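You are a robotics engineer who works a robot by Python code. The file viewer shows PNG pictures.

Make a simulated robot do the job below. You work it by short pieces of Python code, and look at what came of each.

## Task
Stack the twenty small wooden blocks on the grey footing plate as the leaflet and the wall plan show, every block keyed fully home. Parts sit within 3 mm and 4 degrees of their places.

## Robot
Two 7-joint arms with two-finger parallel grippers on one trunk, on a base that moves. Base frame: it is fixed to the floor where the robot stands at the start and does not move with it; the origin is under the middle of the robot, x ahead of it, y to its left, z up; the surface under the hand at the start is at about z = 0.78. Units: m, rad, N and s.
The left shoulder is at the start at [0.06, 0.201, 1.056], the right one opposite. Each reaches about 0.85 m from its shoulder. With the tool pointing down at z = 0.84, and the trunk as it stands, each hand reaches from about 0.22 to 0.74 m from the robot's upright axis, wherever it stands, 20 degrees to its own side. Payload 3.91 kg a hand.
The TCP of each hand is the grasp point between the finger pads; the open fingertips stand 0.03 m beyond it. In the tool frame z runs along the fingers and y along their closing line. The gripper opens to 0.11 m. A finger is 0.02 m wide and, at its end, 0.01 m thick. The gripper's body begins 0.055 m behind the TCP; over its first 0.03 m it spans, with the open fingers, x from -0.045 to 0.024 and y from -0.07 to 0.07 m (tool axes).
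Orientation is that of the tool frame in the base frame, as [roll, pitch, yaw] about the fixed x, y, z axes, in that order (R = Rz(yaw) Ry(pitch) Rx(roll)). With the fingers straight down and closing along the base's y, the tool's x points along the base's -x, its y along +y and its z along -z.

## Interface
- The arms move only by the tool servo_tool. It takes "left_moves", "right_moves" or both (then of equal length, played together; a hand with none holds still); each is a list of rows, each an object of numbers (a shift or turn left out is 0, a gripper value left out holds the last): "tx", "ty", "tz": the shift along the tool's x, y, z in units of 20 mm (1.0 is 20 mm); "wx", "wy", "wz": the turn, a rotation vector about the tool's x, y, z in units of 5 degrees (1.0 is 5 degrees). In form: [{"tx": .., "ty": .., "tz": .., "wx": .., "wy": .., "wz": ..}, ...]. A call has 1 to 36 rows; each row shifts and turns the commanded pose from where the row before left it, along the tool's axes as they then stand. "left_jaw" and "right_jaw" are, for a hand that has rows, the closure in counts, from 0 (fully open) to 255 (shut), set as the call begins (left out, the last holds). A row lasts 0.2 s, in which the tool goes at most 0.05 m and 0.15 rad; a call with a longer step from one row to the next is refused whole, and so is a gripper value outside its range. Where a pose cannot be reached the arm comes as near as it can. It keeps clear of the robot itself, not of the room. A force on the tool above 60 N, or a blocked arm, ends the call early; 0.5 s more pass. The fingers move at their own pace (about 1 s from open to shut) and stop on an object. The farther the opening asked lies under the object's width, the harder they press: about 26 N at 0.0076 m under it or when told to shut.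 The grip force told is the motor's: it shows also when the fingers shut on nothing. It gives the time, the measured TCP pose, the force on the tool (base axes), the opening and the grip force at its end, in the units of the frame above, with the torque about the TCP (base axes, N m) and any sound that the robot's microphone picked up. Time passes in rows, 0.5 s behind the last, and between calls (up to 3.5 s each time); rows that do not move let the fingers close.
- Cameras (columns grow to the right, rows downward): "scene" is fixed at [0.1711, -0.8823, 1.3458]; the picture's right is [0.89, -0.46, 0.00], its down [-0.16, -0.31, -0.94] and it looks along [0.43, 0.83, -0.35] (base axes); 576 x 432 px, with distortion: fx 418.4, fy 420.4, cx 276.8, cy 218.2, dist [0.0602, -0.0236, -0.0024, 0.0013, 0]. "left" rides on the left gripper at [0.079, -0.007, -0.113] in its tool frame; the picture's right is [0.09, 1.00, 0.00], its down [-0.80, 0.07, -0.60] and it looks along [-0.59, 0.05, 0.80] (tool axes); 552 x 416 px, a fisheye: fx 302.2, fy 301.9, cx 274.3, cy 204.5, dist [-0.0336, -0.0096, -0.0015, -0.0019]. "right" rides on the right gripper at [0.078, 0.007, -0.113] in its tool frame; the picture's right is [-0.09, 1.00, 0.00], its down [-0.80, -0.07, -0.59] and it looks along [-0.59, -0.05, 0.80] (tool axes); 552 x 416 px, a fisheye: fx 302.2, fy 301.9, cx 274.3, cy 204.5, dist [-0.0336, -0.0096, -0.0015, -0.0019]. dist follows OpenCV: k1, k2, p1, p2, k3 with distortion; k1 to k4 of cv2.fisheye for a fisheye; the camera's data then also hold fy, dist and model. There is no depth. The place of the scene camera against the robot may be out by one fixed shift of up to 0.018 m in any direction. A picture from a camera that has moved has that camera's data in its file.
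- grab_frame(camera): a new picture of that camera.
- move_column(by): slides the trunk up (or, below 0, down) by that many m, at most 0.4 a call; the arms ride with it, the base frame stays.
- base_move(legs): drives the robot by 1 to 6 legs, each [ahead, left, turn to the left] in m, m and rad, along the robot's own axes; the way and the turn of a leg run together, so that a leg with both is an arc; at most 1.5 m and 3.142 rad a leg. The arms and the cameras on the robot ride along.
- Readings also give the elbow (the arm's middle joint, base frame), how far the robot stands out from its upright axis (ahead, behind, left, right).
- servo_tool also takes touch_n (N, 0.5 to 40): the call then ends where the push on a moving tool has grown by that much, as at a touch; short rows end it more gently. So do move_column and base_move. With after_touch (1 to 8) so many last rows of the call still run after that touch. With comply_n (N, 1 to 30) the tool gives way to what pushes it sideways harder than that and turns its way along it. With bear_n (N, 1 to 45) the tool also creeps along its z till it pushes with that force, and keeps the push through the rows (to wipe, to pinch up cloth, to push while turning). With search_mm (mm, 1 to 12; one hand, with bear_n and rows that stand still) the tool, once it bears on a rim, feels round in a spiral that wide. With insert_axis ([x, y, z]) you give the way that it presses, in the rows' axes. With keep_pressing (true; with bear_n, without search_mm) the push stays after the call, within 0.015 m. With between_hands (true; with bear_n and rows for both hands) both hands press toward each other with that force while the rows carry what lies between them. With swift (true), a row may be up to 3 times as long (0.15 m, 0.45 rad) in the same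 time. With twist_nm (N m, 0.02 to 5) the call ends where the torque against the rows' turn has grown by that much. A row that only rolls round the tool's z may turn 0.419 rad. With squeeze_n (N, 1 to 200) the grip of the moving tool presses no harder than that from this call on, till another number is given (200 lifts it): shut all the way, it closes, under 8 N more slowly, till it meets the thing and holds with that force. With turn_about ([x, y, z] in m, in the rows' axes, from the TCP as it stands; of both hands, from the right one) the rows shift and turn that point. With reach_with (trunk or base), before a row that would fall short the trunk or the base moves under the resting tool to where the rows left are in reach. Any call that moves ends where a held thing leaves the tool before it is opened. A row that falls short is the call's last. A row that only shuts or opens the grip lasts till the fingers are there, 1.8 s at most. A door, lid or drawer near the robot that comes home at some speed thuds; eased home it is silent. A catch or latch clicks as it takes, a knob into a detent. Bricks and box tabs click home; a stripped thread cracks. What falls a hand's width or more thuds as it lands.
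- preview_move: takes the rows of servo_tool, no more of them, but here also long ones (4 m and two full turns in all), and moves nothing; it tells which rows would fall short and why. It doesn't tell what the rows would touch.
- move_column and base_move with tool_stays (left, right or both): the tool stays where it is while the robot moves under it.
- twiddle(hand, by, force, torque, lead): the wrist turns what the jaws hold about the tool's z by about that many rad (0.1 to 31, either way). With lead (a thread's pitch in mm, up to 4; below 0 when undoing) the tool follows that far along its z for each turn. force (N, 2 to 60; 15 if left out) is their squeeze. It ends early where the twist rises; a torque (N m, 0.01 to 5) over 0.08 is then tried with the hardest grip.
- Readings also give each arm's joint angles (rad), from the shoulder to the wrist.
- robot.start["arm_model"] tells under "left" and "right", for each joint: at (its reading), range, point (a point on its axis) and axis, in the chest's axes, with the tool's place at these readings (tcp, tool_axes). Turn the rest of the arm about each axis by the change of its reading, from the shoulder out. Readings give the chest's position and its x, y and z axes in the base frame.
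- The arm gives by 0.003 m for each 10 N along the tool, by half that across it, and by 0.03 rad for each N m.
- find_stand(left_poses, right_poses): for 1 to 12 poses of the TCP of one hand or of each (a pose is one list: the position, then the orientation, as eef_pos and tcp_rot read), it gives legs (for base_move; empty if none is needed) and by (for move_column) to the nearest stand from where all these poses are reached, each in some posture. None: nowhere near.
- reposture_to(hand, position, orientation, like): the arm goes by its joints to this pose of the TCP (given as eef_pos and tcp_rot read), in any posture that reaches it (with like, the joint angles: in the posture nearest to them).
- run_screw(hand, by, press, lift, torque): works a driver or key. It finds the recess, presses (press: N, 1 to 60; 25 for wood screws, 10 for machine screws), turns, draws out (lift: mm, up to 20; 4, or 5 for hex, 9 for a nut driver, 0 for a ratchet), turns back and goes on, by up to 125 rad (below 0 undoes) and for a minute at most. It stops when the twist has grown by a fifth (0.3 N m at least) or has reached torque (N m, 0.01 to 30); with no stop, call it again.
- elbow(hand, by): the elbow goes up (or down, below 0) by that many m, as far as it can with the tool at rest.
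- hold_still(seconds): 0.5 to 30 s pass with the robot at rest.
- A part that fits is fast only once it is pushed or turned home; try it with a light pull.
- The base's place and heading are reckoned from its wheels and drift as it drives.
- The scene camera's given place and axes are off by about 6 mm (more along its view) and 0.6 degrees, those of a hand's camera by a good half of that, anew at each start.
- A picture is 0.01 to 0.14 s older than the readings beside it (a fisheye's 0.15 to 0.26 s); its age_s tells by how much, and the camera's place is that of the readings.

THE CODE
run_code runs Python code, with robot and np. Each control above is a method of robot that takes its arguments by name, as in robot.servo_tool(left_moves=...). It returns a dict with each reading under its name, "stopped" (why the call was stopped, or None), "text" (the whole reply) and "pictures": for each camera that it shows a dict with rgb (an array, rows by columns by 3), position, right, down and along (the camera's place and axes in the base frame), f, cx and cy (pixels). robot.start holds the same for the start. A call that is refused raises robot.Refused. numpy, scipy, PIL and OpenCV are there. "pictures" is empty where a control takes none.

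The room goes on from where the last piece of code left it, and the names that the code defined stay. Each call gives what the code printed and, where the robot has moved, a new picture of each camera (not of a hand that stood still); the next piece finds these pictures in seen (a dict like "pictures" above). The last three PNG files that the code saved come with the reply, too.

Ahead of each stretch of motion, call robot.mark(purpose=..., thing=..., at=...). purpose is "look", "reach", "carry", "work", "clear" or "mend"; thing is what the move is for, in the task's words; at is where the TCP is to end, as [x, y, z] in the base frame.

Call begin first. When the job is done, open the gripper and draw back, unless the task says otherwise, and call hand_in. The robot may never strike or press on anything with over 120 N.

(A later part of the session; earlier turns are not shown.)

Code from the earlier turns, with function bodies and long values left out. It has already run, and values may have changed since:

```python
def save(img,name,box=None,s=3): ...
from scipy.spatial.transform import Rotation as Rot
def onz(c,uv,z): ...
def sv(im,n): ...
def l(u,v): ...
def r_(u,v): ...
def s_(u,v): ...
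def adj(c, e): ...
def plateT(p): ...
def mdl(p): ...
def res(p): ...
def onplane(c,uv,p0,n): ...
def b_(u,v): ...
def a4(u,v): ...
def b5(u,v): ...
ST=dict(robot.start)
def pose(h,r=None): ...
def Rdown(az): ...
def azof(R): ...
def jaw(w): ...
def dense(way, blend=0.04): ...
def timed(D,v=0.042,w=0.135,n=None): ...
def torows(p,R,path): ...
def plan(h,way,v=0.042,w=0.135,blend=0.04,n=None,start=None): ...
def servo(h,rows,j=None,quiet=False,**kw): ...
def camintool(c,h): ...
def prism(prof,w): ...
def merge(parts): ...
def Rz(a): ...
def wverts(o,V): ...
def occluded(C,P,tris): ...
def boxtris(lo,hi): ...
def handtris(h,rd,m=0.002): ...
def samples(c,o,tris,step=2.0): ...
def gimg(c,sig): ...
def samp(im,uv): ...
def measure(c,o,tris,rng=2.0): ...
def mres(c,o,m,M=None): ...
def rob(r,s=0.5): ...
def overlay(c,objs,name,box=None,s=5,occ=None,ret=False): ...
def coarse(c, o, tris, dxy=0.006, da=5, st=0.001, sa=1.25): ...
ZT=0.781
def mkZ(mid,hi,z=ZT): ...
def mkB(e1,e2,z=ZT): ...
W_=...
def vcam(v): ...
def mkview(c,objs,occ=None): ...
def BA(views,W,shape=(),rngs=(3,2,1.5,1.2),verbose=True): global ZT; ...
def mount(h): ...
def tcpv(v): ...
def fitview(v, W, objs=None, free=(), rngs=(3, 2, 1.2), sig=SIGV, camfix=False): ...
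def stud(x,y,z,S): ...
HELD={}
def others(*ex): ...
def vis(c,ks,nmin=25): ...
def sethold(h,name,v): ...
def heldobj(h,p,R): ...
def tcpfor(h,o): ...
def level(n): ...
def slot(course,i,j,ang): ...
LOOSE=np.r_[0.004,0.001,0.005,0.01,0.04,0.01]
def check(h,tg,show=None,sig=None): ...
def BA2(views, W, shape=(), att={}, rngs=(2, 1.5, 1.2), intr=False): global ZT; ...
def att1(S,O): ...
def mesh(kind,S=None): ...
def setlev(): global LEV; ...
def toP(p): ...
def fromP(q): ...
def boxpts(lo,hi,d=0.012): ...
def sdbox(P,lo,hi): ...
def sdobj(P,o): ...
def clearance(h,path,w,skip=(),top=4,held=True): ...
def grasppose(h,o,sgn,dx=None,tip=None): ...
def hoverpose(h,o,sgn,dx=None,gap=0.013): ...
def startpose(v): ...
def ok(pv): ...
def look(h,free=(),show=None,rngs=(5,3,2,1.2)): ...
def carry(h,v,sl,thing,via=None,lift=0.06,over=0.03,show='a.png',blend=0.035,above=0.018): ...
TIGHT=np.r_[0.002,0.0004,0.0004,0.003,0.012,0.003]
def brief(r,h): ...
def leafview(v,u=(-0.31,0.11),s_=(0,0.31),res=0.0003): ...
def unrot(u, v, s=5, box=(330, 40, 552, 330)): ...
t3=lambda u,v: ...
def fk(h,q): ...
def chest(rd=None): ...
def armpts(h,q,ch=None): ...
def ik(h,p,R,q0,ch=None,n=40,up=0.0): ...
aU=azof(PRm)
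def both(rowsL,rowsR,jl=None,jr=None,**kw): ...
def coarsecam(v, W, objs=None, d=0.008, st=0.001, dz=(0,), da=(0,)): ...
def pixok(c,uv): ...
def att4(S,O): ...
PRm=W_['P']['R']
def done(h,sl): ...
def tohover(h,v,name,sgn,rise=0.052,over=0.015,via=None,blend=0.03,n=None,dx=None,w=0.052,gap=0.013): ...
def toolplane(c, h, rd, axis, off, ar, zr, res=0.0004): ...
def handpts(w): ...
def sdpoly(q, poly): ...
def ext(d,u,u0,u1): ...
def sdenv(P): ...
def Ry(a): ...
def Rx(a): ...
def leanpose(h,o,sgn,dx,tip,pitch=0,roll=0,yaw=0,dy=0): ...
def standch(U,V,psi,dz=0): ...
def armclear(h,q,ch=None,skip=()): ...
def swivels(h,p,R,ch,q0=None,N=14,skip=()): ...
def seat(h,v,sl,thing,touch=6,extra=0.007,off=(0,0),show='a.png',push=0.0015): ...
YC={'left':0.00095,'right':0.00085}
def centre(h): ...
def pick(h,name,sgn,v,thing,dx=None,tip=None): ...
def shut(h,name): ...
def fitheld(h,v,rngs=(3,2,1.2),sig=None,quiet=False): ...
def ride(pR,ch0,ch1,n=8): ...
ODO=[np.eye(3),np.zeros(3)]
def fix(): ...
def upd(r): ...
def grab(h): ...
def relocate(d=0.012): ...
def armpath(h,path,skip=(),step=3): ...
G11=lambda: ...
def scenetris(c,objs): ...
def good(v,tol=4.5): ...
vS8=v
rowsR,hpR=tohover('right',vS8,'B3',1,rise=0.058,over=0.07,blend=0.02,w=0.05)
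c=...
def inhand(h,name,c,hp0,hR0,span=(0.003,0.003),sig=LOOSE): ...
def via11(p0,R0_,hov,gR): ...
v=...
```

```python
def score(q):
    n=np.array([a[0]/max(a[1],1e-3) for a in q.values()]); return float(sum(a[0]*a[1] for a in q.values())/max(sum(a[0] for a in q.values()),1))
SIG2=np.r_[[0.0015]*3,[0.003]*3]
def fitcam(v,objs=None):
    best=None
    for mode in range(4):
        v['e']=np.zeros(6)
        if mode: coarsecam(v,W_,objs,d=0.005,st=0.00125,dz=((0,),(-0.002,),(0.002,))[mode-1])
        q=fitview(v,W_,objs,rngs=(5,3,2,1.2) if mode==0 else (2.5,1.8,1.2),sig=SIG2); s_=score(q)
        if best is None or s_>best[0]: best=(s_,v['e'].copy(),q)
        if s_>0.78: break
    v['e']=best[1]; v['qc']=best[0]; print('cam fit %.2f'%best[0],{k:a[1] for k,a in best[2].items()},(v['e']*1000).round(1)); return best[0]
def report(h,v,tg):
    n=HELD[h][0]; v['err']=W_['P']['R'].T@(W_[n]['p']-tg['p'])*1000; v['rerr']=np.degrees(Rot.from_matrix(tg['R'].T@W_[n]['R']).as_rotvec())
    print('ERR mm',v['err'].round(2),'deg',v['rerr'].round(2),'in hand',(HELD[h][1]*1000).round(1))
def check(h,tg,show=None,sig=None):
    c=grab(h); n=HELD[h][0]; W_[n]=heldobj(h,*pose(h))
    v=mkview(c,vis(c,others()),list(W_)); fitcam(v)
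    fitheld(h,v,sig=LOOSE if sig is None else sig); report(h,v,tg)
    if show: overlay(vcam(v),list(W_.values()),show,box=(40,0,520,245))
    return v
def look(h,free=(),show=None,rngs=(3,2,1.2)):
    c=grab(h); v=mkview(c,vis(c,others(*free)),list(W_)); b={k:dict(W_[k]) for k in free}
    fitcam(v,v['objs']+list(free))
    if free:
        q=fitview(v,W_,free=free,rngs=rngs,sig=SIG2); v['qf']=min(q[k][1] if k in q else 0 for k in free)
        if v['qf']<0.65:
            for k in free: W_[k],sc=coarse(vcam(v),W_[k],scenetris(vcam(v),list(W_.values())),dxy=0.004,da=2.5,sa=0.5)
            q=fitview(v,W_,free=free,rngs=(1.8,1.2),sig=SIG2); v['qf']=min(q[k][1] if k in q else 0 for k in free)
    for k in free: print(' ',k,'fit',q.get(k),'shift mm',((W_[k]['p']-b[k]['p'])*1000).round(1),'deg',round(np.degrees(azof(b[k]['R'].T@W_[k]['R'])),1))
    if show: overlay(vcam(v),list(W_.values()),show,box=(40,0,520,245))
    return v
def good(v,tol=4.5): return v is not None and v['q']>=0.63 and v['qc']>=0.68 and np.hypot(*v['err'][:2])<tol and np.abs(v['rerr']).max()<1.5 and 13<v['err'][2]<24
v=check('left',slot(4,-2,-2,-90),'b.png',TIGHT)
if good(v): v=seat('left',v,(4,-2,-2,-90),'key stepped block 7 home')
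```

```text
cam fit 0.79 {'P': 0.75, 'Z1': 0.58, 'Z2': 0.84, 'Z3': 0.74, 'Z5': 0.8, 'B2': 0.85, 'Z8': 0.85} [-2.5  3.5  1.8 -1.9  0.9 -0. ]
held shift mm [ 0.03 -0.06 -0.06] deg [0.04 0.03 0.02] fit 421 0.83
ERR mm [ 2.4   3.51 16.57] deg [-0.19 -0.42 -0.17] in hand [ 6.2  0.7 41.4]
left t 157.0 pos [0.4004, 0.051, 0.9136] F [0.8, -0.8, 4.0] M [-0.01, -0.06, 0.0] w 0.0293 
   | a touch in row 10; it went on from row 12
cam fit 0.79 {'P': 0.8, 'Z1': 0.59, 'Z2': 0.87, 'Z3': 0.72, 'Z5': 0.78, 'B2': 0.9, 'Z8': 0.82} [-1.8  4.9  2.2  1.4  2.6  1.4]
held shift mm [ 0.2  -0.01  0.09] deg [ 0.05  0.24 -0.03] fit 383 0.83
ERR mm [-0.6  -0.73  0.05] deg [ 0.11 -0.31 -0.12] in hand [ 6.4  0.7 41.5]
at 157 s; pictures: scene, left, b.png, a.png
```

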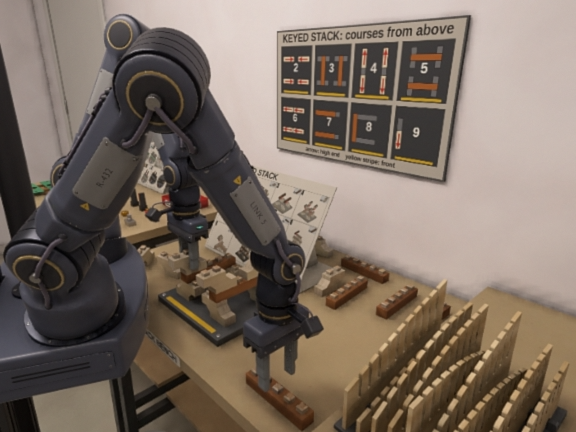

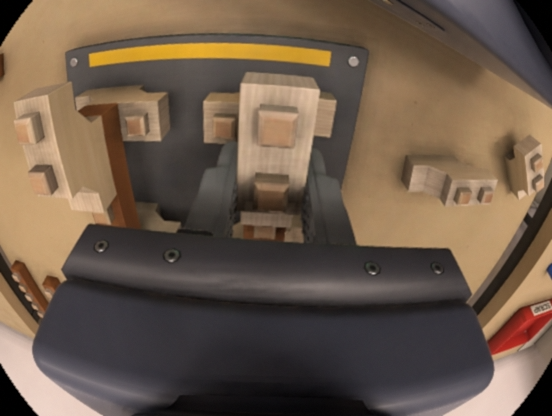

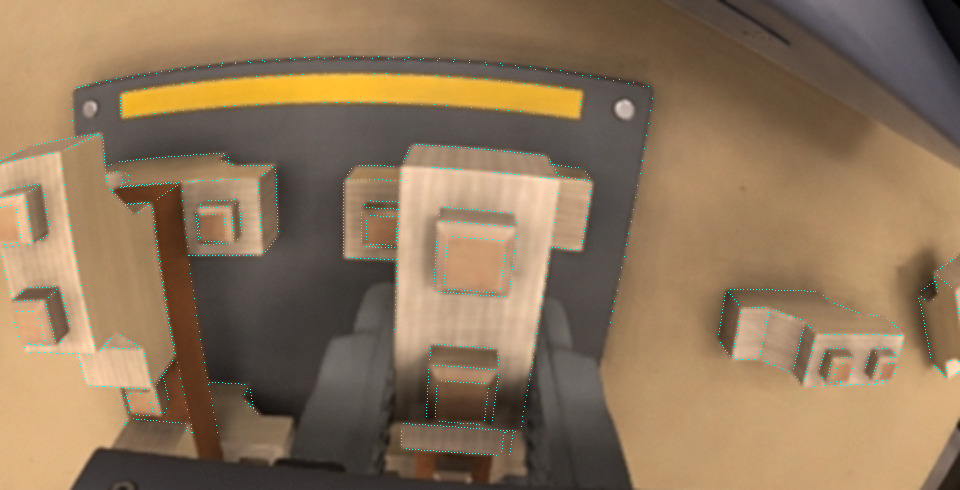

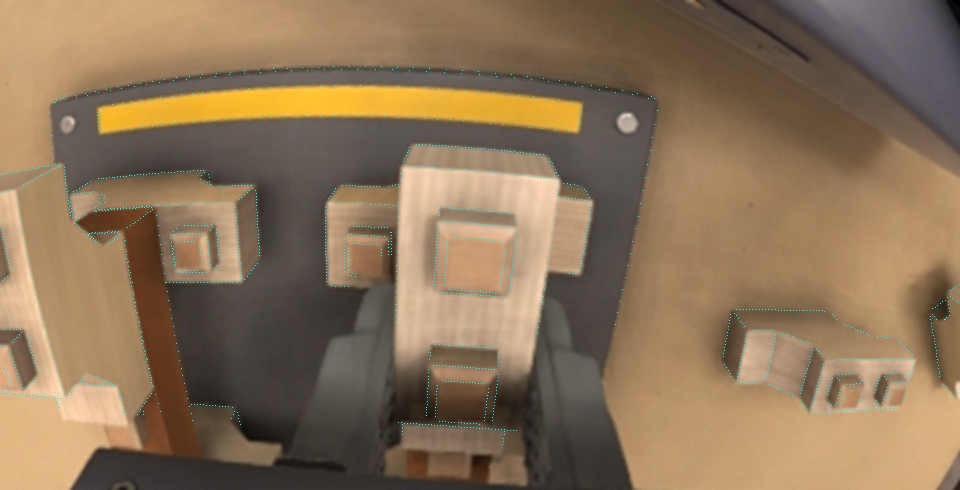

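```python
vS9=v
dL=tcpv(vS9)[0]-pose('left',vS9['c']['rd'])[0]; dR=tcpv(vS8)[0]-pose('right',vS8['c']['rd'])[0]; print(PRm.T@dL,PRm.T@dR)
ODO[1]=ODO[1]+PRm@np.array([0.0008,0.003,0]); fix()
vS9=check('left',slot(4,-2,-2,-90),None,TIGHT)
done('left',(4,-2,-2,-90))
G12=lambda:leanpose('left',W_['Z12'],-1,-0.012,0.016,-23,0,6,-0.002)
g,Rg=G12(); hp=g-Rg[:,2]*0.03+[0,0,0.03]; p0,R0_=startpose(vS9)
print(toP(g),toP(hp))
way=[(p0+[0,0,0.058],R0_),(fromP([-0.37,0.10,0.21]),Rot.from_rotvec(PRm[:,1]*np.radians(-15)).as_matrix()@Rdown(aU+np.radians(215))),(fromP([-0.40,0.30,0.13]),Rg),(hp,Rg)]
rows,path=plan('left',way,start=(p0,R0_),blend=[0.025,0.08,0.05],v=0.04)
clearance('left',path[5:],0.05,top=8); q=armpath('left',path); clearance('left',[(hp+(g-hp)*f,Rg) for f in np.linspace(0,1,6)],0.05,top=8)
print(len(rows),robot.preview_move(left_moves=rows+torows(hp,Rg,[(g,Rg)]))['text'])
q2,e=ik('left',g,Rg,q); print(armclear('left',q2),q2)
```

```text
[ 0.0008  0.0054 -0.0011] [-0.0004  0.0015  0.0012]
cam fit 0.80 {'P': 0.81, 'Z1': 0.6, 'Z2': 0.87, 'Z3': 0.73, 'Z5': 0.77, 'B2': 0.92, 'Z8': 0.83} [-0.8  2.6  0.5  1.5  2.7  1.4]
held shift mm [-0.12 -0.01 -0.04] deg [ 0.04 -0.15 -0.02] fit 413 0.85
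ERR mm [-0.58 -0.59  0.07] deg [ 0.15 -0.17 -0.1 ] in hand [ 6.3  0.7 41.5]
[-0.3468  0.3987  0.0259] [-0.3581  0.3955  0.0835]
  clear: body-wall 16mm@15, finger-Z12 26mm@15, finger-wall 36mm@15, body-leaflet 38mm@12, finger-leaflet 40mm@10, wrist-wall 45mm@15, cam-tray 57mm@15, wrist-leaflet 67mm@12
  arm: 0:fore-Z11 156 | 3:upper-Z11 198 | 6:upper-Z11 198 | 9:upper-Z11 198 | 12:fore-leaflet 185 | 15:fore-leaflet 130 | 18:fore-leaflet 74 | 20:fore-leaflet 56 [ 0.54  1.02 -0.41  0.78  0.53  1.2  -1.79]
  clear: finger-Z12 7mm@5, finger-table 11mm@5, body-wall 13mm@5, finger-foot 19mm@5, cam-tray 21mm@5, finger-wall 32mm@5, wrist-wall 42mm@5, cam-sideL 47mm@5
21 every row is in reach
fore-leaflet 27 [ 0.5646  1.1321 -0.396   0.7468  0.5541  1.1185 -1.8122]
at 157 s; pictures: scene
```

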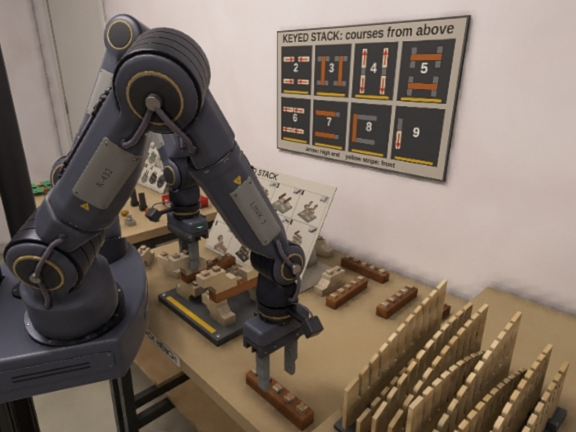

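```python
robot.mark(purpose='reach',thing='stepped block 8 by the wall (course 4, back left)',at=hp.tolist())
r=servo('left',[{},{}]+rows,jaw(0.05)); print(r['left_joint angles'],armclear('left',ST['left_joint angles']),r['chest position'])
vL=look('left',['Z12'],'a.png')
g,Rg=G12(); q2,e=ik('left',g,Rg,ST['left_joint angles']); print(armclear('left',q2),q2)
save(vL['c'],'b.png',(250,0,552,250),4)
```

```text
left t 163.5 pos [0.7482, 0.4625, 0.882] F [1.4, 0.3, 0.2] M [-0.01, 0.01, -0.01] w 0.05 
[0.536, 0.991, -0.419, 0.833, 0.541, 1.175, -1.808] fore-leaflet 61 [0.1128, 0.0229, 1.0849]
cam fit 0.62 {'Z13': 0.68, 'Z12': 0.61} [ 2.2  1.1  0.4 -0.5  0.6  1.1]
  Z12 fit (369, 0.65) shift mm [-0.5 -0.4  0. ] deg -0.1
fore-leaflet 27 [ 0.5573  1.1276 -0.4013  0.7576  0.5585  1.1135 -1.8151]
at 164 s; pictures: scene, left, a.png, b.png
```

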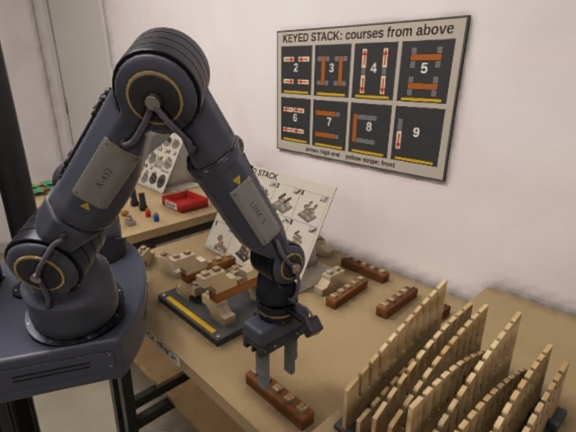

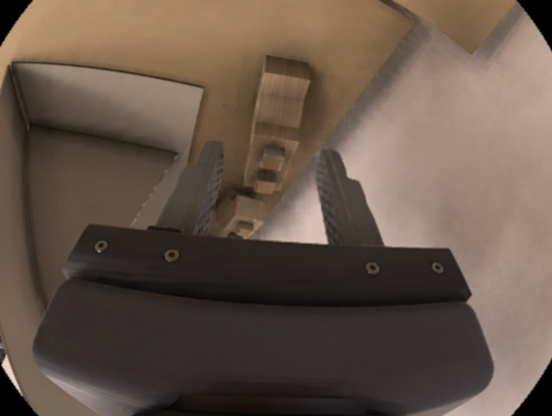

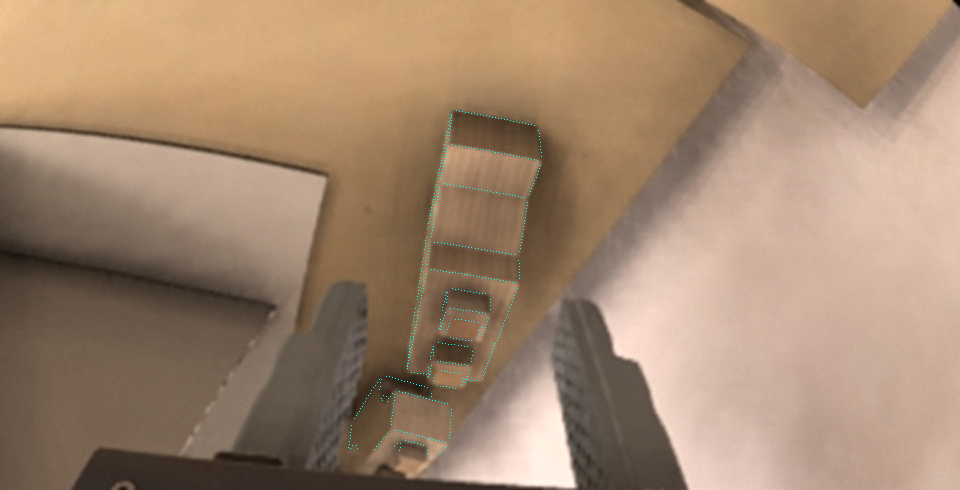

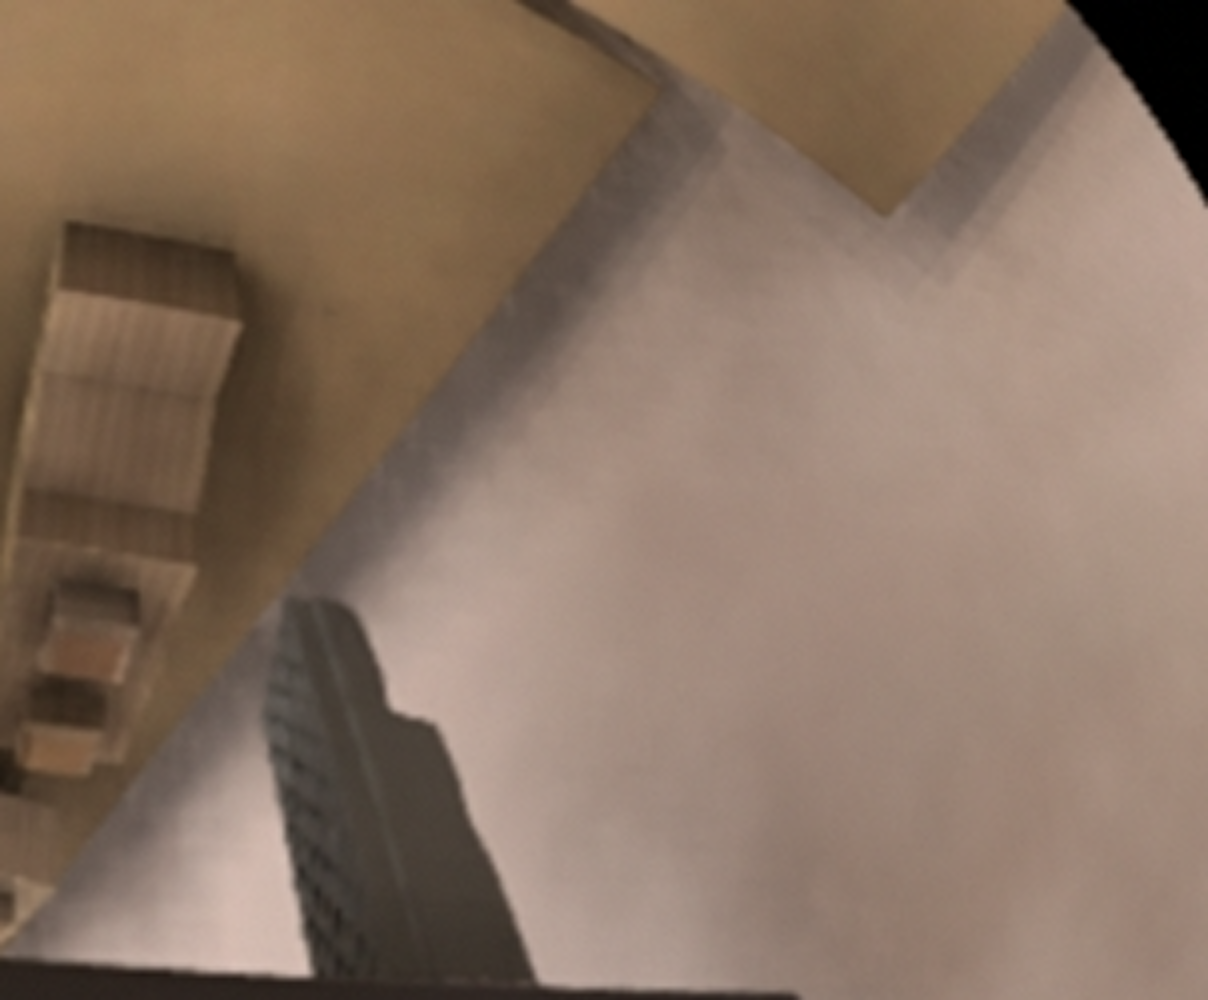

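```python
vL12=vL; c=vcam(vL12)
print('table edge',toP(onz(c,(250+665/4,85/4),ZT)),toP(onz(c,(250+310/4,555/4),ZT)),'strut',toP(onz(c,(177,153),ZT+0.004)),toP(onplane(c,(135,222),fromP([-0.243,0,0]),PRm[:,0])))
def leanpick(h,name,v,G,thing,w,back=None):
    g,Rg=G; g=g-Rg[:,1]*YC[h]; p0,R0_=startpose(v)
    rows,path=plan(h,[(p0+(g-p0)*0.2,Rg),(g,Rg)],v=0.012,start=(p0,R0_),blend=0.005); cl=clearance(h,path,w,top=6)
    if cl[0][1][0]<0.002: print('too tight'); return None
    robot.mark(purpose='reach',thing=thing,at=g.tolist())
    r=servo(h,rows,touch_n=6); print(armclear(h,ST[h+'_joint angles']),r['chest position'])
    if r['stopped']: return None
    vg=look(h,[name],'c.png'); p,R=tcpv(vg); o=W_[name]
    r=servo(h,[{}],255)
    if r['stopped'] or not 0.027<r[h+'_grip_width']<0.031: return None
    hR=R.T@o['R']; ay=np.array([0,np.sign(hR[1,1]),0]); az=hR[:,2].copy(); az[1]=0; az/=np.linalg.norm(az); hR=np.array([np.cross(ay,az),ay,az]).T
    v=inhand(h,name,grab(h),R.T@(o['p']-p),hR); overlay(vcam(v),list(W_.values()),'b.png',box=(120,0,430,250),s=3); return v
v=leanpick('left','Z12',vL12,G12(),'stepped block 8 by the wall (course 4, back left)',0.05)
def via12(p0,R0_,hov,gR):
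    Rm=(Rot.from_matrix(R0_)*Rot.from_rotvec(Rot.from_matrix(R0_.T@gR).as_rotvec()*0.45)).as_matrix()
    return [(p0+PRm@[-0.012,-0.004,0.045],R0_),(fromP([-0.405,0.30,0.14]),R0_),(fromP([-0.36,0.10,0.17]),Rm),(hov+PRm@[-0.03,0,0.03],gR)]
if v and v['q']>0.62:
    tg=slot(4,-2,2,90); gp,gR=tcpfor('left',tg); hov=gp+[0,0,0.018]; p0,R0_=startpose(v)
    rows,path=plan('left',via12(p0,R0_,hov,gR)+[(hov,gR)],start=(p0,R0_),blend=[0.02,0.05,0.06,0.025]); clearance('left',path[2:],0.029,top=8); armpath('left',path); print(len(rows),robot.preview_move(left_moves=rows)['text'])
```

```text
table edge [-0.4353  0.4588 -0.0163] [-0.3068  0.4599 -0.0163] strut [-0.2422  0.339  -0.0123] [-0.243   0.3191  0.0644]
  clear: finger-Z12 6mm@6, finger-table 11mm@7, body-wall 14mm@7, finger-foot 18mm@7, cam-tray 21mm@7, finger-wall 34mm@7
left t 166.4 pos [0.7563, 0.4519, 0.824] F [-0.8, 0.0, 0.1] M [0.03, 0.01, -0.03] w 0.05 
fore-leaflet 32 [0.1129, 0.023, 1.0849]
cam fit 0.57 {'Z12': 0.57} [ 0.4  3.2  0.5 -0.3 -2.2  0.7]
  Z12 fit (308, 0.63) shift mm [-1.1  1.8  0. ] deg 0.9
left t 167.4 pos [0.7562, 0.4527, 0.8246] F [0.8, 0.8, 0.2] M [0.04, 0.03, -0.01] w 0.0291 
in hand [-4.1  0.7 47.1] [-0.01 -0.69 -0.13] quality 0.73
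  clear: held-leaflet 2mm@4, held-B1 9mm@16, finger-B1 20mm@16, held-Z11 30mm@16, held-Z4 32mm@16, finger-leaflet 41mm@4, body-leaflet 44mm@1, finger-Z4 44mm@16
  arm: 0:fore-leaflet 35 | 3:fore-leaflet 104 | 6:fore-leaflet 161 | 9:upper-Z11 200 | 12:upper-Z11 200 | 15:fore-Z11 186 | 18:fore-Z11 149 [-0.39  0.55  0.12  2.29 -1.33  0.7   2.08]
19 every row is in reach
at 167 s; pictures: scene, left, c.png, b.png
```

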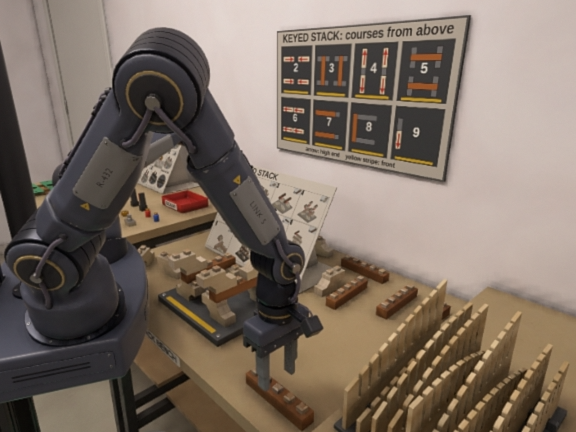

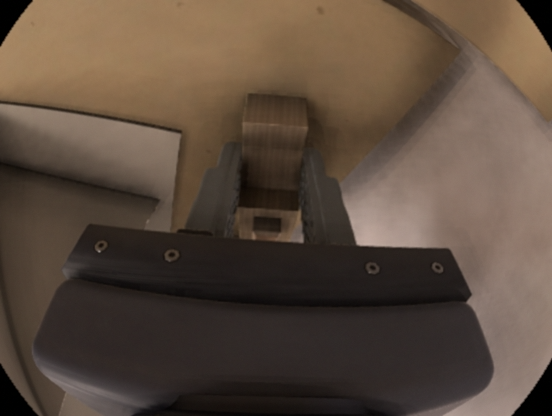

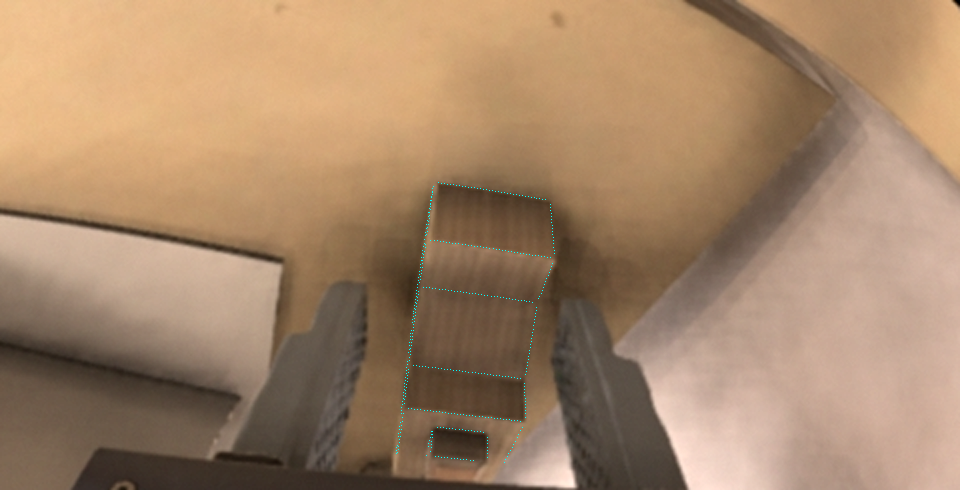

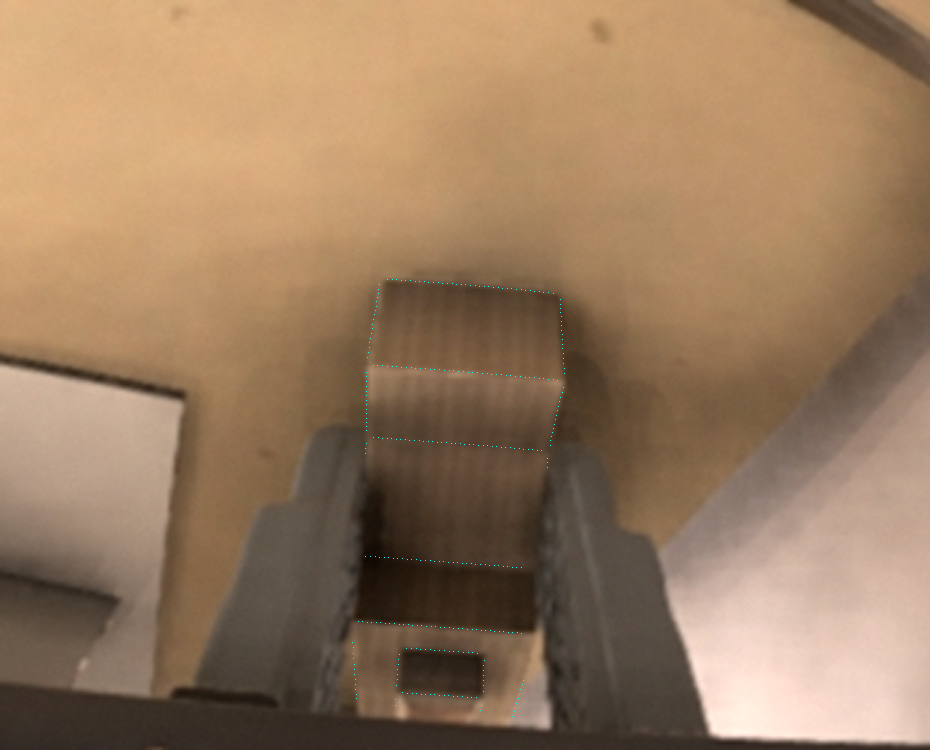

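```python
def via12(p0,R0_,hov,gR):
    Rm=(Rot.from_matrix(R0_)*Rot.from_rotvec(Rot.from_matrix(R0_.T@gR).as_rotvec()*0.4)).as_matrix()
    return [(p0+PRm@[-0.015,-0.004,0.045],R0_),(fromP([-0.435,0.32,0.135]),R0_),(fromP([-0.40,0.11,0.17]),Rm),(hov+PRm@[-0.03,0,0.03],gR)]
rows,path=plan('left',via12(p0,R0_,hov,gR)+[(hov,gR)],start=(p0,R0_),blend=[0.02,0.05,0.06,0.025]); cl=clearance('left',path[2:],0.029,top=8)
if dict(cl)[('held','leaflet')][0]>0.02:
    v=carry('left',v,(4,-2,2,90),'stepped block 8 to course 4, back left',via=via12,blend=[0.02,0.05,0.06,0.025],show='b.png')
    if good(v): v=seat('left',v,(4,-2,2,90),'key stepped block 8 home',touch=5)
```

```text
clear: held-B1 9mm@17, finger-B1 20mm@17, held-Z11 30mm@17, held-leaflet 30mm@4, held-Z4 32mm@17, body-wall 41mm@0, held-sideL 44mm@1, finger-Z4 44mm@17
  clear: held-B1 9mm@18, body-wall 20mm@0, finger-B1 20mm@18, held-Z11 30mm@18
left t 172.7 pos [0.4925, 0.0742, 0.931] F [0.9, 0.4, -2.0] M [0.01, 0.04, 0.0] w 0.0291 
cam fit 0.76 {'P': 1.0, 'Z2': 0.84, 'Z4': 0.77, 'Z6': 0.75, 'B1': 0.35, 'B2': 0.76, 'Z11': 0.8, 'Z7': 0.77, 'Z8': 0.91, 'B5': 0.7, 'B7': 0.75} [ 0.2  1.4  0.7 -1.5 -1.7 -0.2]
held shift mm [0.34 0.07 0.15] deg [-0.01  0.02  0.05] fit 192 0.73
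ERR mm [ 3.05  1.39 18.2 ] deg [-0.18  0.21 -0.24] in hand [-3.8  0.7 47.3]
left t 174.6 pos [0.4913, 0.0772, 0.9239] F [-1.2, -0.9, 4.7] M [-0.05, 0.0, -0.03] w 0.0291 
   | a touch in row 5; it went on from row 12
cam fit 0.71 {'P': 1.0, 'Z2': 0.76, 'Z4': 0.78, 'Z6': 0.71, 'B1': 0.24, 'B2': 0.72, 'Z11': 0.51, 'Z7': 0.8, 'Z8': 0.84, 'B5': 0.64, 'B7': 0.78} [-0.3  1.8  0.4  1.2 -0.2  2.5]
held shift mm [0.08 0.03 0.1 ] deg [ 0.01  0.23 -0.03] fit 220 0.73
ERR mm [-1.4   0.98  9.79] deg [0.2  0.28 0.31] in hand [-3.7  0.8 47.4]
at 175 s; pictures: scene, left, b.png, a.png
```

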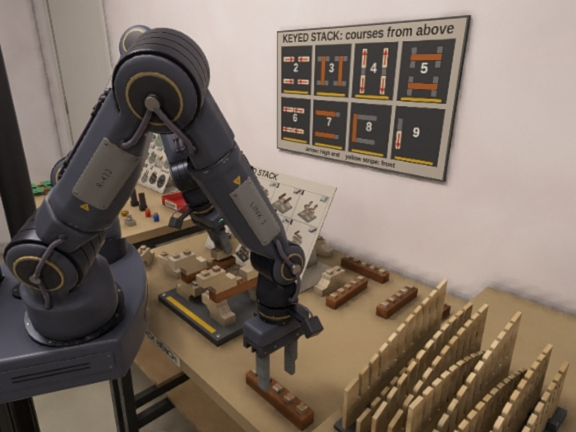

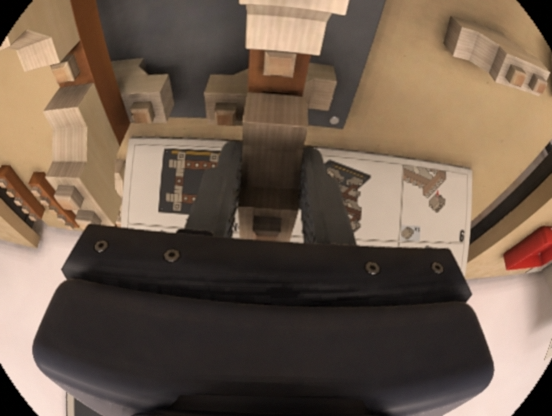

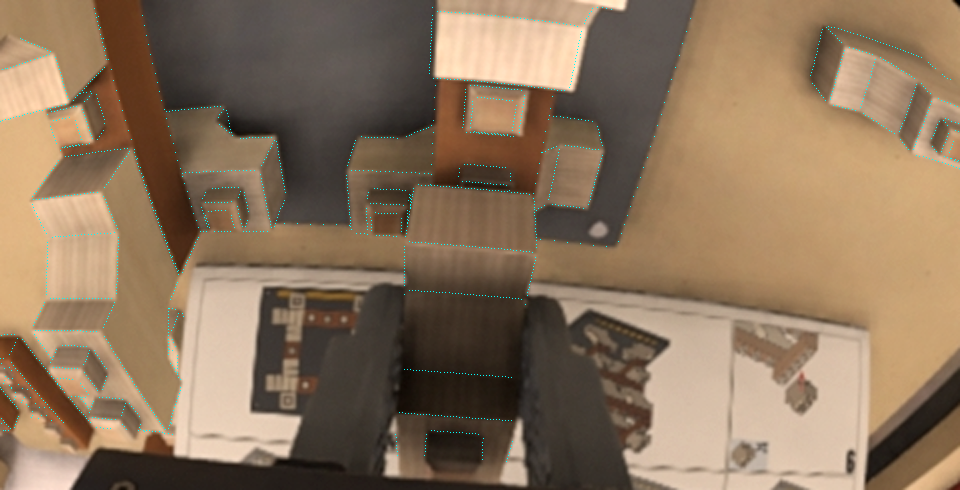

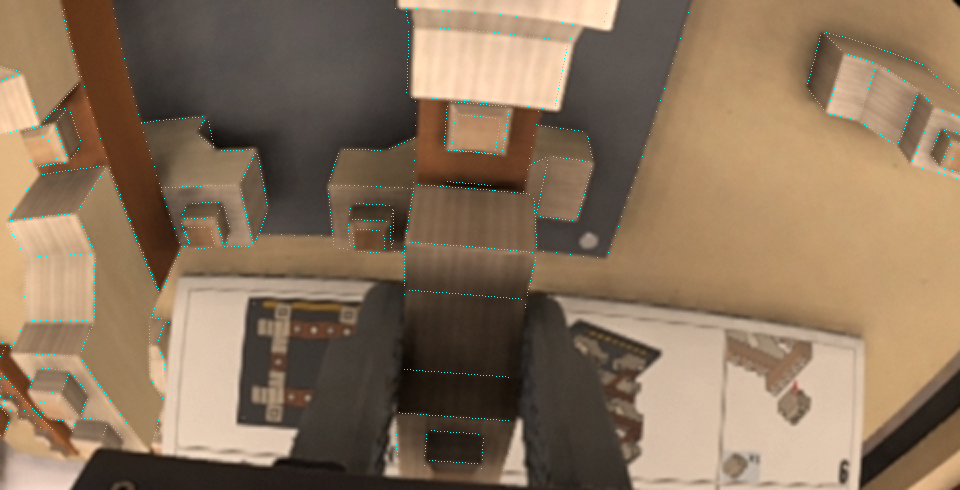

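```python
tg=slot(4,-2,2,90); v=check('left',tg,None,TIGHT)
Wt=dict(W_); print(fitview(v,Wt,[k for k in v['objs'] if k not in('B1','Z11')],['B1','Z11'],rngs=(2.5,1.8,1.2),sig=SIG2))
for k in('B1','Z11'): print(k,PRm.T@(Wt[k]['p']-W_[k]['p'])*1000,np.degrees(azof(W_[k]['R'].T@Wt[k]['R'])))
fitheld('left',v,sig=TIGHT); report('left',v,tg)
def seat(h,v,sl,thing,touch=6,extra=0.007,off=(0,0),show='a.png',push=0.0015,gain=0.75):
    tg=slot(*sl); tg2=dict(tg,p=tg['p']+W_['P']['R']@np.r_[off,0]); p0,R0_=startpose(v); gp,gR=tcpfor(h,tg2); z0=p0[2]-gp[2]
    gp=gp+np.r_[(p0-gp)[:2]*(1-gain),0]
    zs=[z for z in (0.0155,0.013,0.0105,0.008,0.0055,0.003,0.001,-0.001,-0.003,-0.005,-0.007,-0.009) if -extra-1e-4<z<z0-0.0005]
    if push: zs+=[zs[-1]-push]
    rows=torows(p0,R0_,[(gp+[0,0,z],gR) for z in zs])
    robot.mark(purpose='work',thing=thing,at=gp.tolist())
    r=servo(h,rows,touch_n=touch,**(dict(after_touch=1) if push else {}))
    return check(h,tg,show,sig=TIGHT)
v=seat('left',v,(4,-2,2,90),'key stepped block 8 home',touch=5,gain=0.85)
```

```text
cam fit 0.72 {'P': 1.0, 'Z2': 0.8, 'Z4': 0.78, 'Z6': 0.72, 'B1': 0.24, 'B2': 0.73, 'Z11': 0.55, 'Z7': 0.78, 'Z8': 0.84, 'B5': 0.62, 'B7': 0.77} [-0.3  1.8  0.4  1.2 -0.1  2.5]
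held shift mm [0.02 0.01 0.07] deg [-0.    0.06 -0.02] fit 218 0.75
ERR mm [-1.41  1.    9.72] deg [0.19 0.34 0.33] in hand [-3.7  0.8 47.5]
{'P': (33, 1.0), 'Z2': (234, 0.8), 'Z4': (173, 0.71), 'Z6': (151, 0.67), 'B2': (124, 0.76), 'Z7': (313, 0.8), 'Z8': (78, 0.88), 'B5': (65, 0.64), 'B7': (97, 0.76), 'B1': (105, 0.85), 'Z11': (155, 0.75)}
B1 [-0.8231 -0.5243  0.    ] -0.6496321505254149
Z11 [-1.2411 -0.1119  0.    ] -0.2611815464029604
held shift mm [-0.    0.05  0.05] deg [ 0.01  0.03 -0.06] fit 240 0.74
ERR mm [-1.54  0.94  9.67] deg [0.14 0.34 0.37] in hand [-3.7  0.8 47.5]
left t 176.7 pos [0.4897, 0.0766, 0.914] F [-1.9, 1.8, 5.5] M [0.04, 0.06, -0.03] w 0.0291 
   | a touch in row 6; it went on from row 8
cam fit 0.66 {'P': 1.0, 'Z2': 0.74, 'Z4': 0.75, 'Z6': 0.72, 'B1': 0.81, 'B2': 0.53, 'Z11': 0.67, 'Z7': 0.58, 'Z8': 0.64, 'B5': 0.42, 'B7': 0.52} [-0.   0.2  1.1 -6.6  2.1 -0.5]
held shift mm [-0.17 -0.06  0.1 ] deg [-0.01 -0.06  0.02] fit 209 0.72
ERR mm [-0.13  0.1   0.8 ] deg [ 0.14 -0.69  0.06] in hand [-3.9  0.8 47.6]
at 177 s; pictures: scene, left, a.png
```

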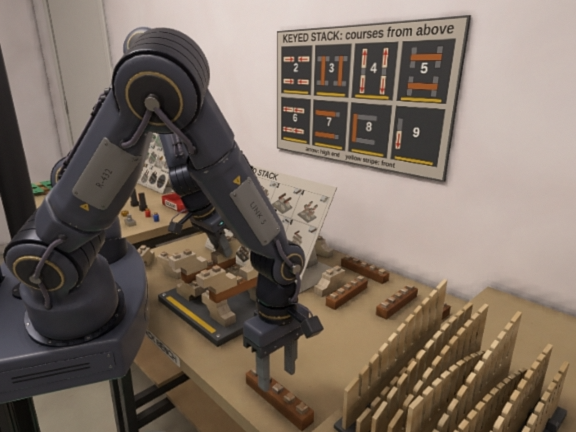

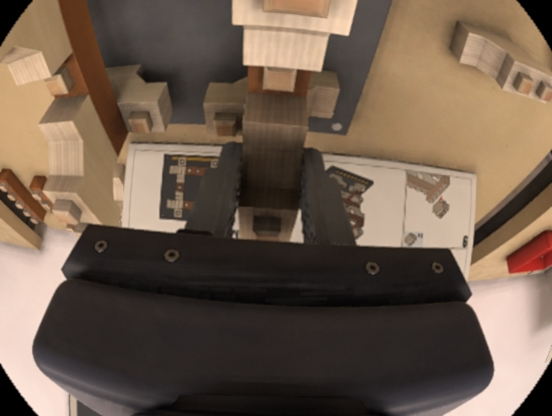

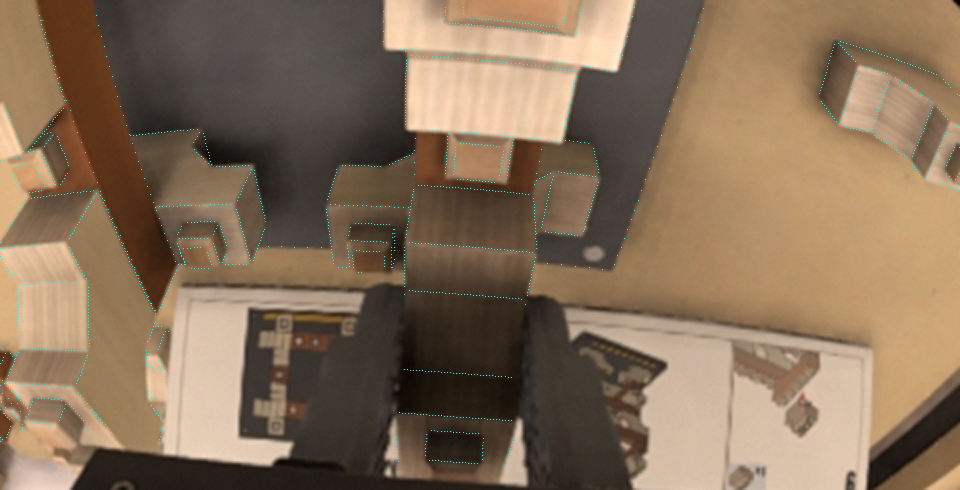

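```python
vS10=v; done('left',(4,-2,2,90))
_sdenv=sdenv
def sdenv(P):
    out=_sdenv(P); Q=toP(P); d=sdpoly(Q[:,1:],[(0.165,-0.014),(0.341,-0.014),(0.282,0.20)])
    out['strut']=np.minimum(ext(d,Q[:,0],-0.247,-0.238),ext(d,Q[:,0],0.010,0.022)); return out
import io,contextlib
def quiet(f,*a,**k):
    with contextlib.redirect_stdout(io.StringIO()): return f(*a,**k)
print(toP(W_['Z13']['p']),np.degrees(azof(PRm.T@W_['Z13']['R'])))
q0=np.array([0.5,1.3,-0.3,0.75,1.2,1.2,1.0]); out=[]
for dx in(0.0,0.012,0.022):
  for pitch in(58,64,70):
    for yaw in(12,17,22):
        tip=0.026
        p,R=leanpose('left',W_['Z13'],-1,dx,tip,pitch,0,yaw,-0.015*np.sin(np.radians(yaw))*1.0); cl=quiet(clearance,'left',[(p,R)],0.06)
        q,e=ik('left',p,R,q0); wr=p-R[:,2]*0.205; sh=armpts('left',q)[1]
        print(dx,pitch,yaw,'D %.3f'%np.linalg.norm(wr-sh),armclear('left',q),q.round(2)[[2,3,4,5,6]],', '.join('%s-%s %.0f'%(k[0],k[1],a[0]*1000) for k,a in cl[:5]))
```

```text
[-0.1832  0.4145 -0.0163] 175.16710615522294
0.0 58 12 D 0.627 fore-leaflet -20 [-0.35  0.53  1.11  1.36  1.08] body-wall -0, finger-Z13 9, finger-wall 12, finger-table 17, body-strut 19
0.0 58 17 D 0.612 fore-leaflet -18 [-0.34  0.69  1.16  1.26  1.03] body-wall 5, finger-Z13 7, body-strut 11, finger-wall 13, finger-table 17
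0.0 58 22 D 0.596 fore-leaflet -18 [-0.33  0.82  1.21  1.16  1.  ] finger-Z13 5, body-strut 5, body-wall 10, finger-wall 13, finger-table 17
0.0 64 12 D 0.633 fore-leaflet -11 [-0.3   0.45  1.16  1.42  1.07] body-wall 1, finger-Z13 9, finger-wall 13, finger-table 16, body-strut 18
0.0 64 17 D 0.617 fore-leaflet -9 [-0.29  0.64  1.2   1.31  1.  ] body-wall 6, finger-Z13 7, body-strut 10, finger-wall 13, finger-table 16
0.0 64 22 D 0.601 fore-leaflet -8 [-0.27  0.79  1.25  1.21  0.94] body-strut 3, finger-Z13 5, body-wall 12, finger-wall 14, finger-table 16
0.0 70 12 D 0.641 fore-leaflet -6 [-0.25  0.34  1.2   1.49  1.08] body-wall 2, finger-Z13 9, body-table 11, finger-wall 13, finger-table 16
0.0 70 17 D 0.624 fore-leaflet -2 [-0.24  0.57  1.24  1.37  0.98] finger-Z13 7, body-wall 7, body-strut 9, body-table 11, finger-wall 14
0.0 70 22 D 0.607 fore-leaflet -1 [-0.22  0.73  1.29  1.26  0.91] body-strut 0, finger-Z13 5, body-table 11, body-wall 13, finger-wall 14
0.012 58 12 D 0.630 fore-leaflet -11 [-0.36  0.49  1.11  1.39  1.09] body-wall -1, finger-Z13 10, finger-wall 11, finger-table 17, body-strut 25
0.012 58 17 D 0.615 fore-leaflet -10 [-0.35  0.66  1.15  1.28  1.04] body-wall 4, finger-Z13 8, finger-wall 12, finger-table 17, body-strut 18
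0.012 58 22 D 0.599 fore-leaflet -9 [-0.33  0.8   1.2   1.18  1.  ] finger-Z13 5, body-wall 9, body-strut 11, finger-wall 12, finger-table 17
0.012 64 12 D 0.637 fore-leaflet -3 [-0.31  0.4   1.15  1.45  1.09] body-wall -0, finger-Z13 10, finger-wall 11, finger-table 16, body-table 21
0.012 64 17 D 0.620 fore-leaflet -1 [-0.3   0.61  1.2   1.33  1.01] body-wall 5, finger-Z13 8, finger-wall 12, finger-table 16, body-strut 18
0.012 64 22 D 0.604 fore-leaflet 0 [-0.28  0.76  1.25  1.23  0.95] finger-Z13 5, body-strut 10, body-wall 11, finger-wall 13, finger-table 16
0.012 70 12 D 0.644 fore-leaflet 2 [-0.26  0.26  1.19  1.52  1.11] body-wall 1, finger-Z13 11, body-table 11, finger-wall 12, finger-table 16
0.012 70 17 D 0.627 fore-leaflet 6 [-0.25  0.53  1.24  1.39  1.  ] body-wall 6, finger-Z13 8, body-table 11, finger-wall 13, finger-table 16
0.012 70 22 D 0.610 fore-leaflet 8 [-0.23  0.71  1.29  1.29  0.92] finger-Z13 6, body-strut 10, body-table 11, body-wall 12, finger-wall 13
0.022 58 12 D 0.633 fore-leaflet -4 [-0.36  0.46  1.11  1.41  1.1 ] body-wall -2, finger-Z13 10, finger-wall 10, finger-table 17, wrist-wall 25
0.022 58 17 D 0.618 fore-leaflet -2 [-0.35  0.64  1.15  1.3   1.05] body-wall 3, finger-Z13 8, finger-wall 11, finger-table 17, body-strut 24
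0.022 58 22 D 0.602 fore-leaflet -2 [-0.34  0.77  1.2   1.2   1.01] finger-Z13 5, body-wall 8, finger-wall 12, finger-table 17, body-strut 18
0.022 64 12 D 0.640 fore-leaflet 4 [-0.31  0.36  1.15  1.47  1.1 ] body-wall -1, finger-Z13 10, finger-wall 11, finger-table 16, body-table 21
0.022 64 17 D 0.623 fore-leaflet 6 [-0.3   0.57  1.19  1.36  1.02] body-wall 4, finger-Z13 8, finger-wall 11, finger-table 16, body-table 21
0.022 64 22 D 0.607 fore-leaflet 8 [-0.28  0.73  1.24  1.25  0.96] finger-Z13 5, body-wall 10, finger-wall 12, finger-table 16, body-strut 17
0.022 70 12 D 0.648 fore-leaflet 8 [-0.26  0.18  1.19  1.55  1.15] body-wall -0, finger-Z13 11, finger-wall 11, body-table 11, wrist-sideL 14
0.022 70 17 D 0.631 fore-leaflet 12 [-0.25  0.49  1.23  1.41  1.01] body-wall 5, finger-Z13 8, body-table 11, finger-wall 12, wrist-sideL 15
0.022 70 22 D 0.613 fore-leaflet 15 [-0.23  0.67  1.28  1.31  0.93] finger-Z13 6, body-table 11, body-wall 11, finger-wall 12, finger-table 16
at 177 s; pictures: none, as the robot has not moved
```

```python
def swivel(h,q):
    P=armpts(h,q); sh,el,wr=P[1],P[3],P[5]; u=(wr-sh)/np.linalg.norm(wr-sh); a=el-sh-u*((el-sh)@u); up=np.array([0,0,1.])-u*u[2]; up/=np.linalg.norm(up); return round(np.degrees(np.arctan2(a@np.cross(up,u),a@up)))
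def G13(pitch=66,yaw=22): return leanpose('left',W_['Z13'],-1,0.02,0.026,pitch,0,yaw,-0.0045)
g,Rg=G13(); RA=G13(40,45)[1]; A=fromP([-0.41,0.17,0.17]); p0,R0_=startpose(vS10)
Rm=(Rot.from_matrix(R0_)*Rot.from_rotvec(Rot.from_matrix(R0_.T@RA).as_rotvec()*0.25)).as_matrix()
rows,path=plan('left',[(p0+PRm@[0,-0.008,0.06],R0_),(fromP([-0.2,0.07,0.215]),Rm),(A,RA)],start=(p0,R0_),blend=[0.02,0.06]); clearance('left',path,0.052,top=6); q=armpath('left',path); print(swivel('left',ST['left_joint angles']),swivel('left',q),len(rows))
if ok(robot.preview_move(left_moves=rows)):
    robot.mark(purpose='clear',thing='stepped block 8; toward the block behind the leaflet',at=A.tolist())
    r=servo('left',[{},{}]+rows,jaw(0.054)); print(r['left_joint angles'],swivel('left',ST['left_joint angles']))
    vB3=look('right',['B3'],'c.png')
```

```text
clear: finger-Z12 10mm@0, finger-B1 22mm@0, finger-Z4 38mm@0, cam-Z11 48mm@0, finger-Z11 51mm@0, body-Z11 57mm@0
  arm: 0:fore-Z11 141 | 3:upper-Z11 198 | 6:upper-Z11 198 | 9:upper-Z11 198 | 12:upper-Z11 198 | 15:upper-Z11 198 | 18:upper-Z11 198 | 21:upper-Z11 198 [ 0.66  0.29 -0.52  1.89  0.93  0.93  0.89]
23 0 22
left t 183.5 pos [0.5199, 0.45, 0.9676] F [0.4, 0.6, -0.6] M [0.0, 0.04, 0.0] w 0.054 
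[0.649, 0.286, -0.531, 1.899, 0.922, 0.934, 0.901] 0
cam fit 0.70 {'Z9': 0.88, 'B4': 0.93, 'B6': 0.84, 'B3': 0.64} [-0.1  0.5  1.3  2.2  1.3  1.2]
  B3 fit (480, 0.85) shift mm [ 0.5 -0.6  0. ] deg -1.2
at 184 s; pictures: scene, left, c.png
```

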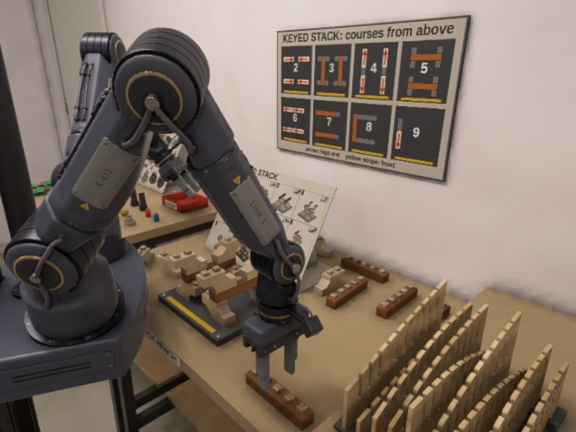

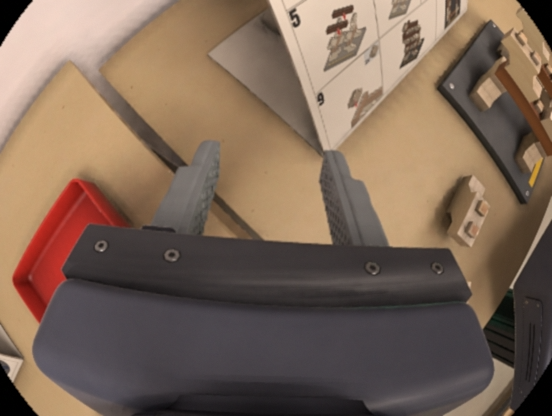

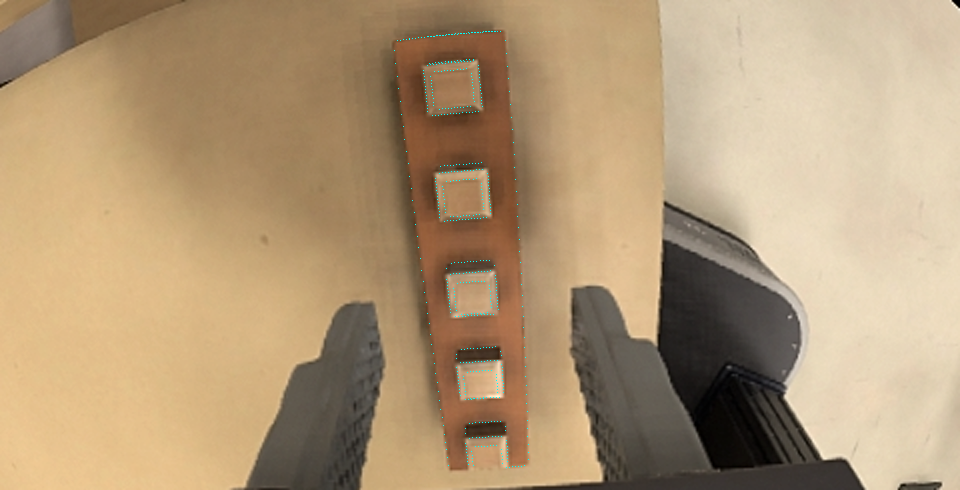

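```python
v=pick('right','B3',1,vB3,'third beam (course 5, front)',tip=0.005)
if v: v=carry('right',v,(5,0,-2,0),'third beam to course 5, front',lift=0.175,over=0.02,blend=[0.09,0.03],show='b.png')
if good(v): fitheld('right',v); v=seat('right',v,(5,0,-2,0),'key the third beam home')
```

```text
clear: finger-table 5mm@5, finger-B3 10mm@3, cam-rack 52mm@2, body-B3 57mm@5
right t 185.7 pos [0.441, -0.3401, 0.815] F [0.5, 0.9, 0.7] M [-0.02, 0.01, 0.03] w 0.0503 
right t 186.7 pos [0.4412, -0.3404, 0.8152] F [0.5, 0.4, 0.2] M [0.03, -0.01, 0.04] w 0.029 
{'B4': (66, 0.95)} [ 0.1  0.2  0.2 -0.2  0.8 -0.5]
in hand [ 0.9  0.7 35.3] quality 0.79
  clear: held-Z8 8mm@13, held-Z11 8mm@13, finger-Z8 33mm@10, held-table 38mm@0
right t 190.2 pos [0.416, -0.003, 0.971] F [-1.1, 0.2, -1.2] M [0.01, -0.03, 0.0] w 0.029 
cam fit 0.82 {'P': 0.96, 'Z4': 0.91, 'Z6': 0.79, 'B1': 1.0, 'B2': 0.75, 'Z9': 0.61, 'Z7': 0.84, 'Z8': 0.75, 'Z12': 0.83} [-1.6  3.   2.5  5.8  0.8  2.5]
held shift mm [-0.08 -0.04 -0.02] deg [ 0.01 -0.13  0.01] fit 438 0.84
ERR mm [-3.45  3.44 16.94] deg [-0.06 -0.56 -0.48] in hand [ 0.8  0.7 35.2]
at 190 s; pictures: scene, right, b.png
```

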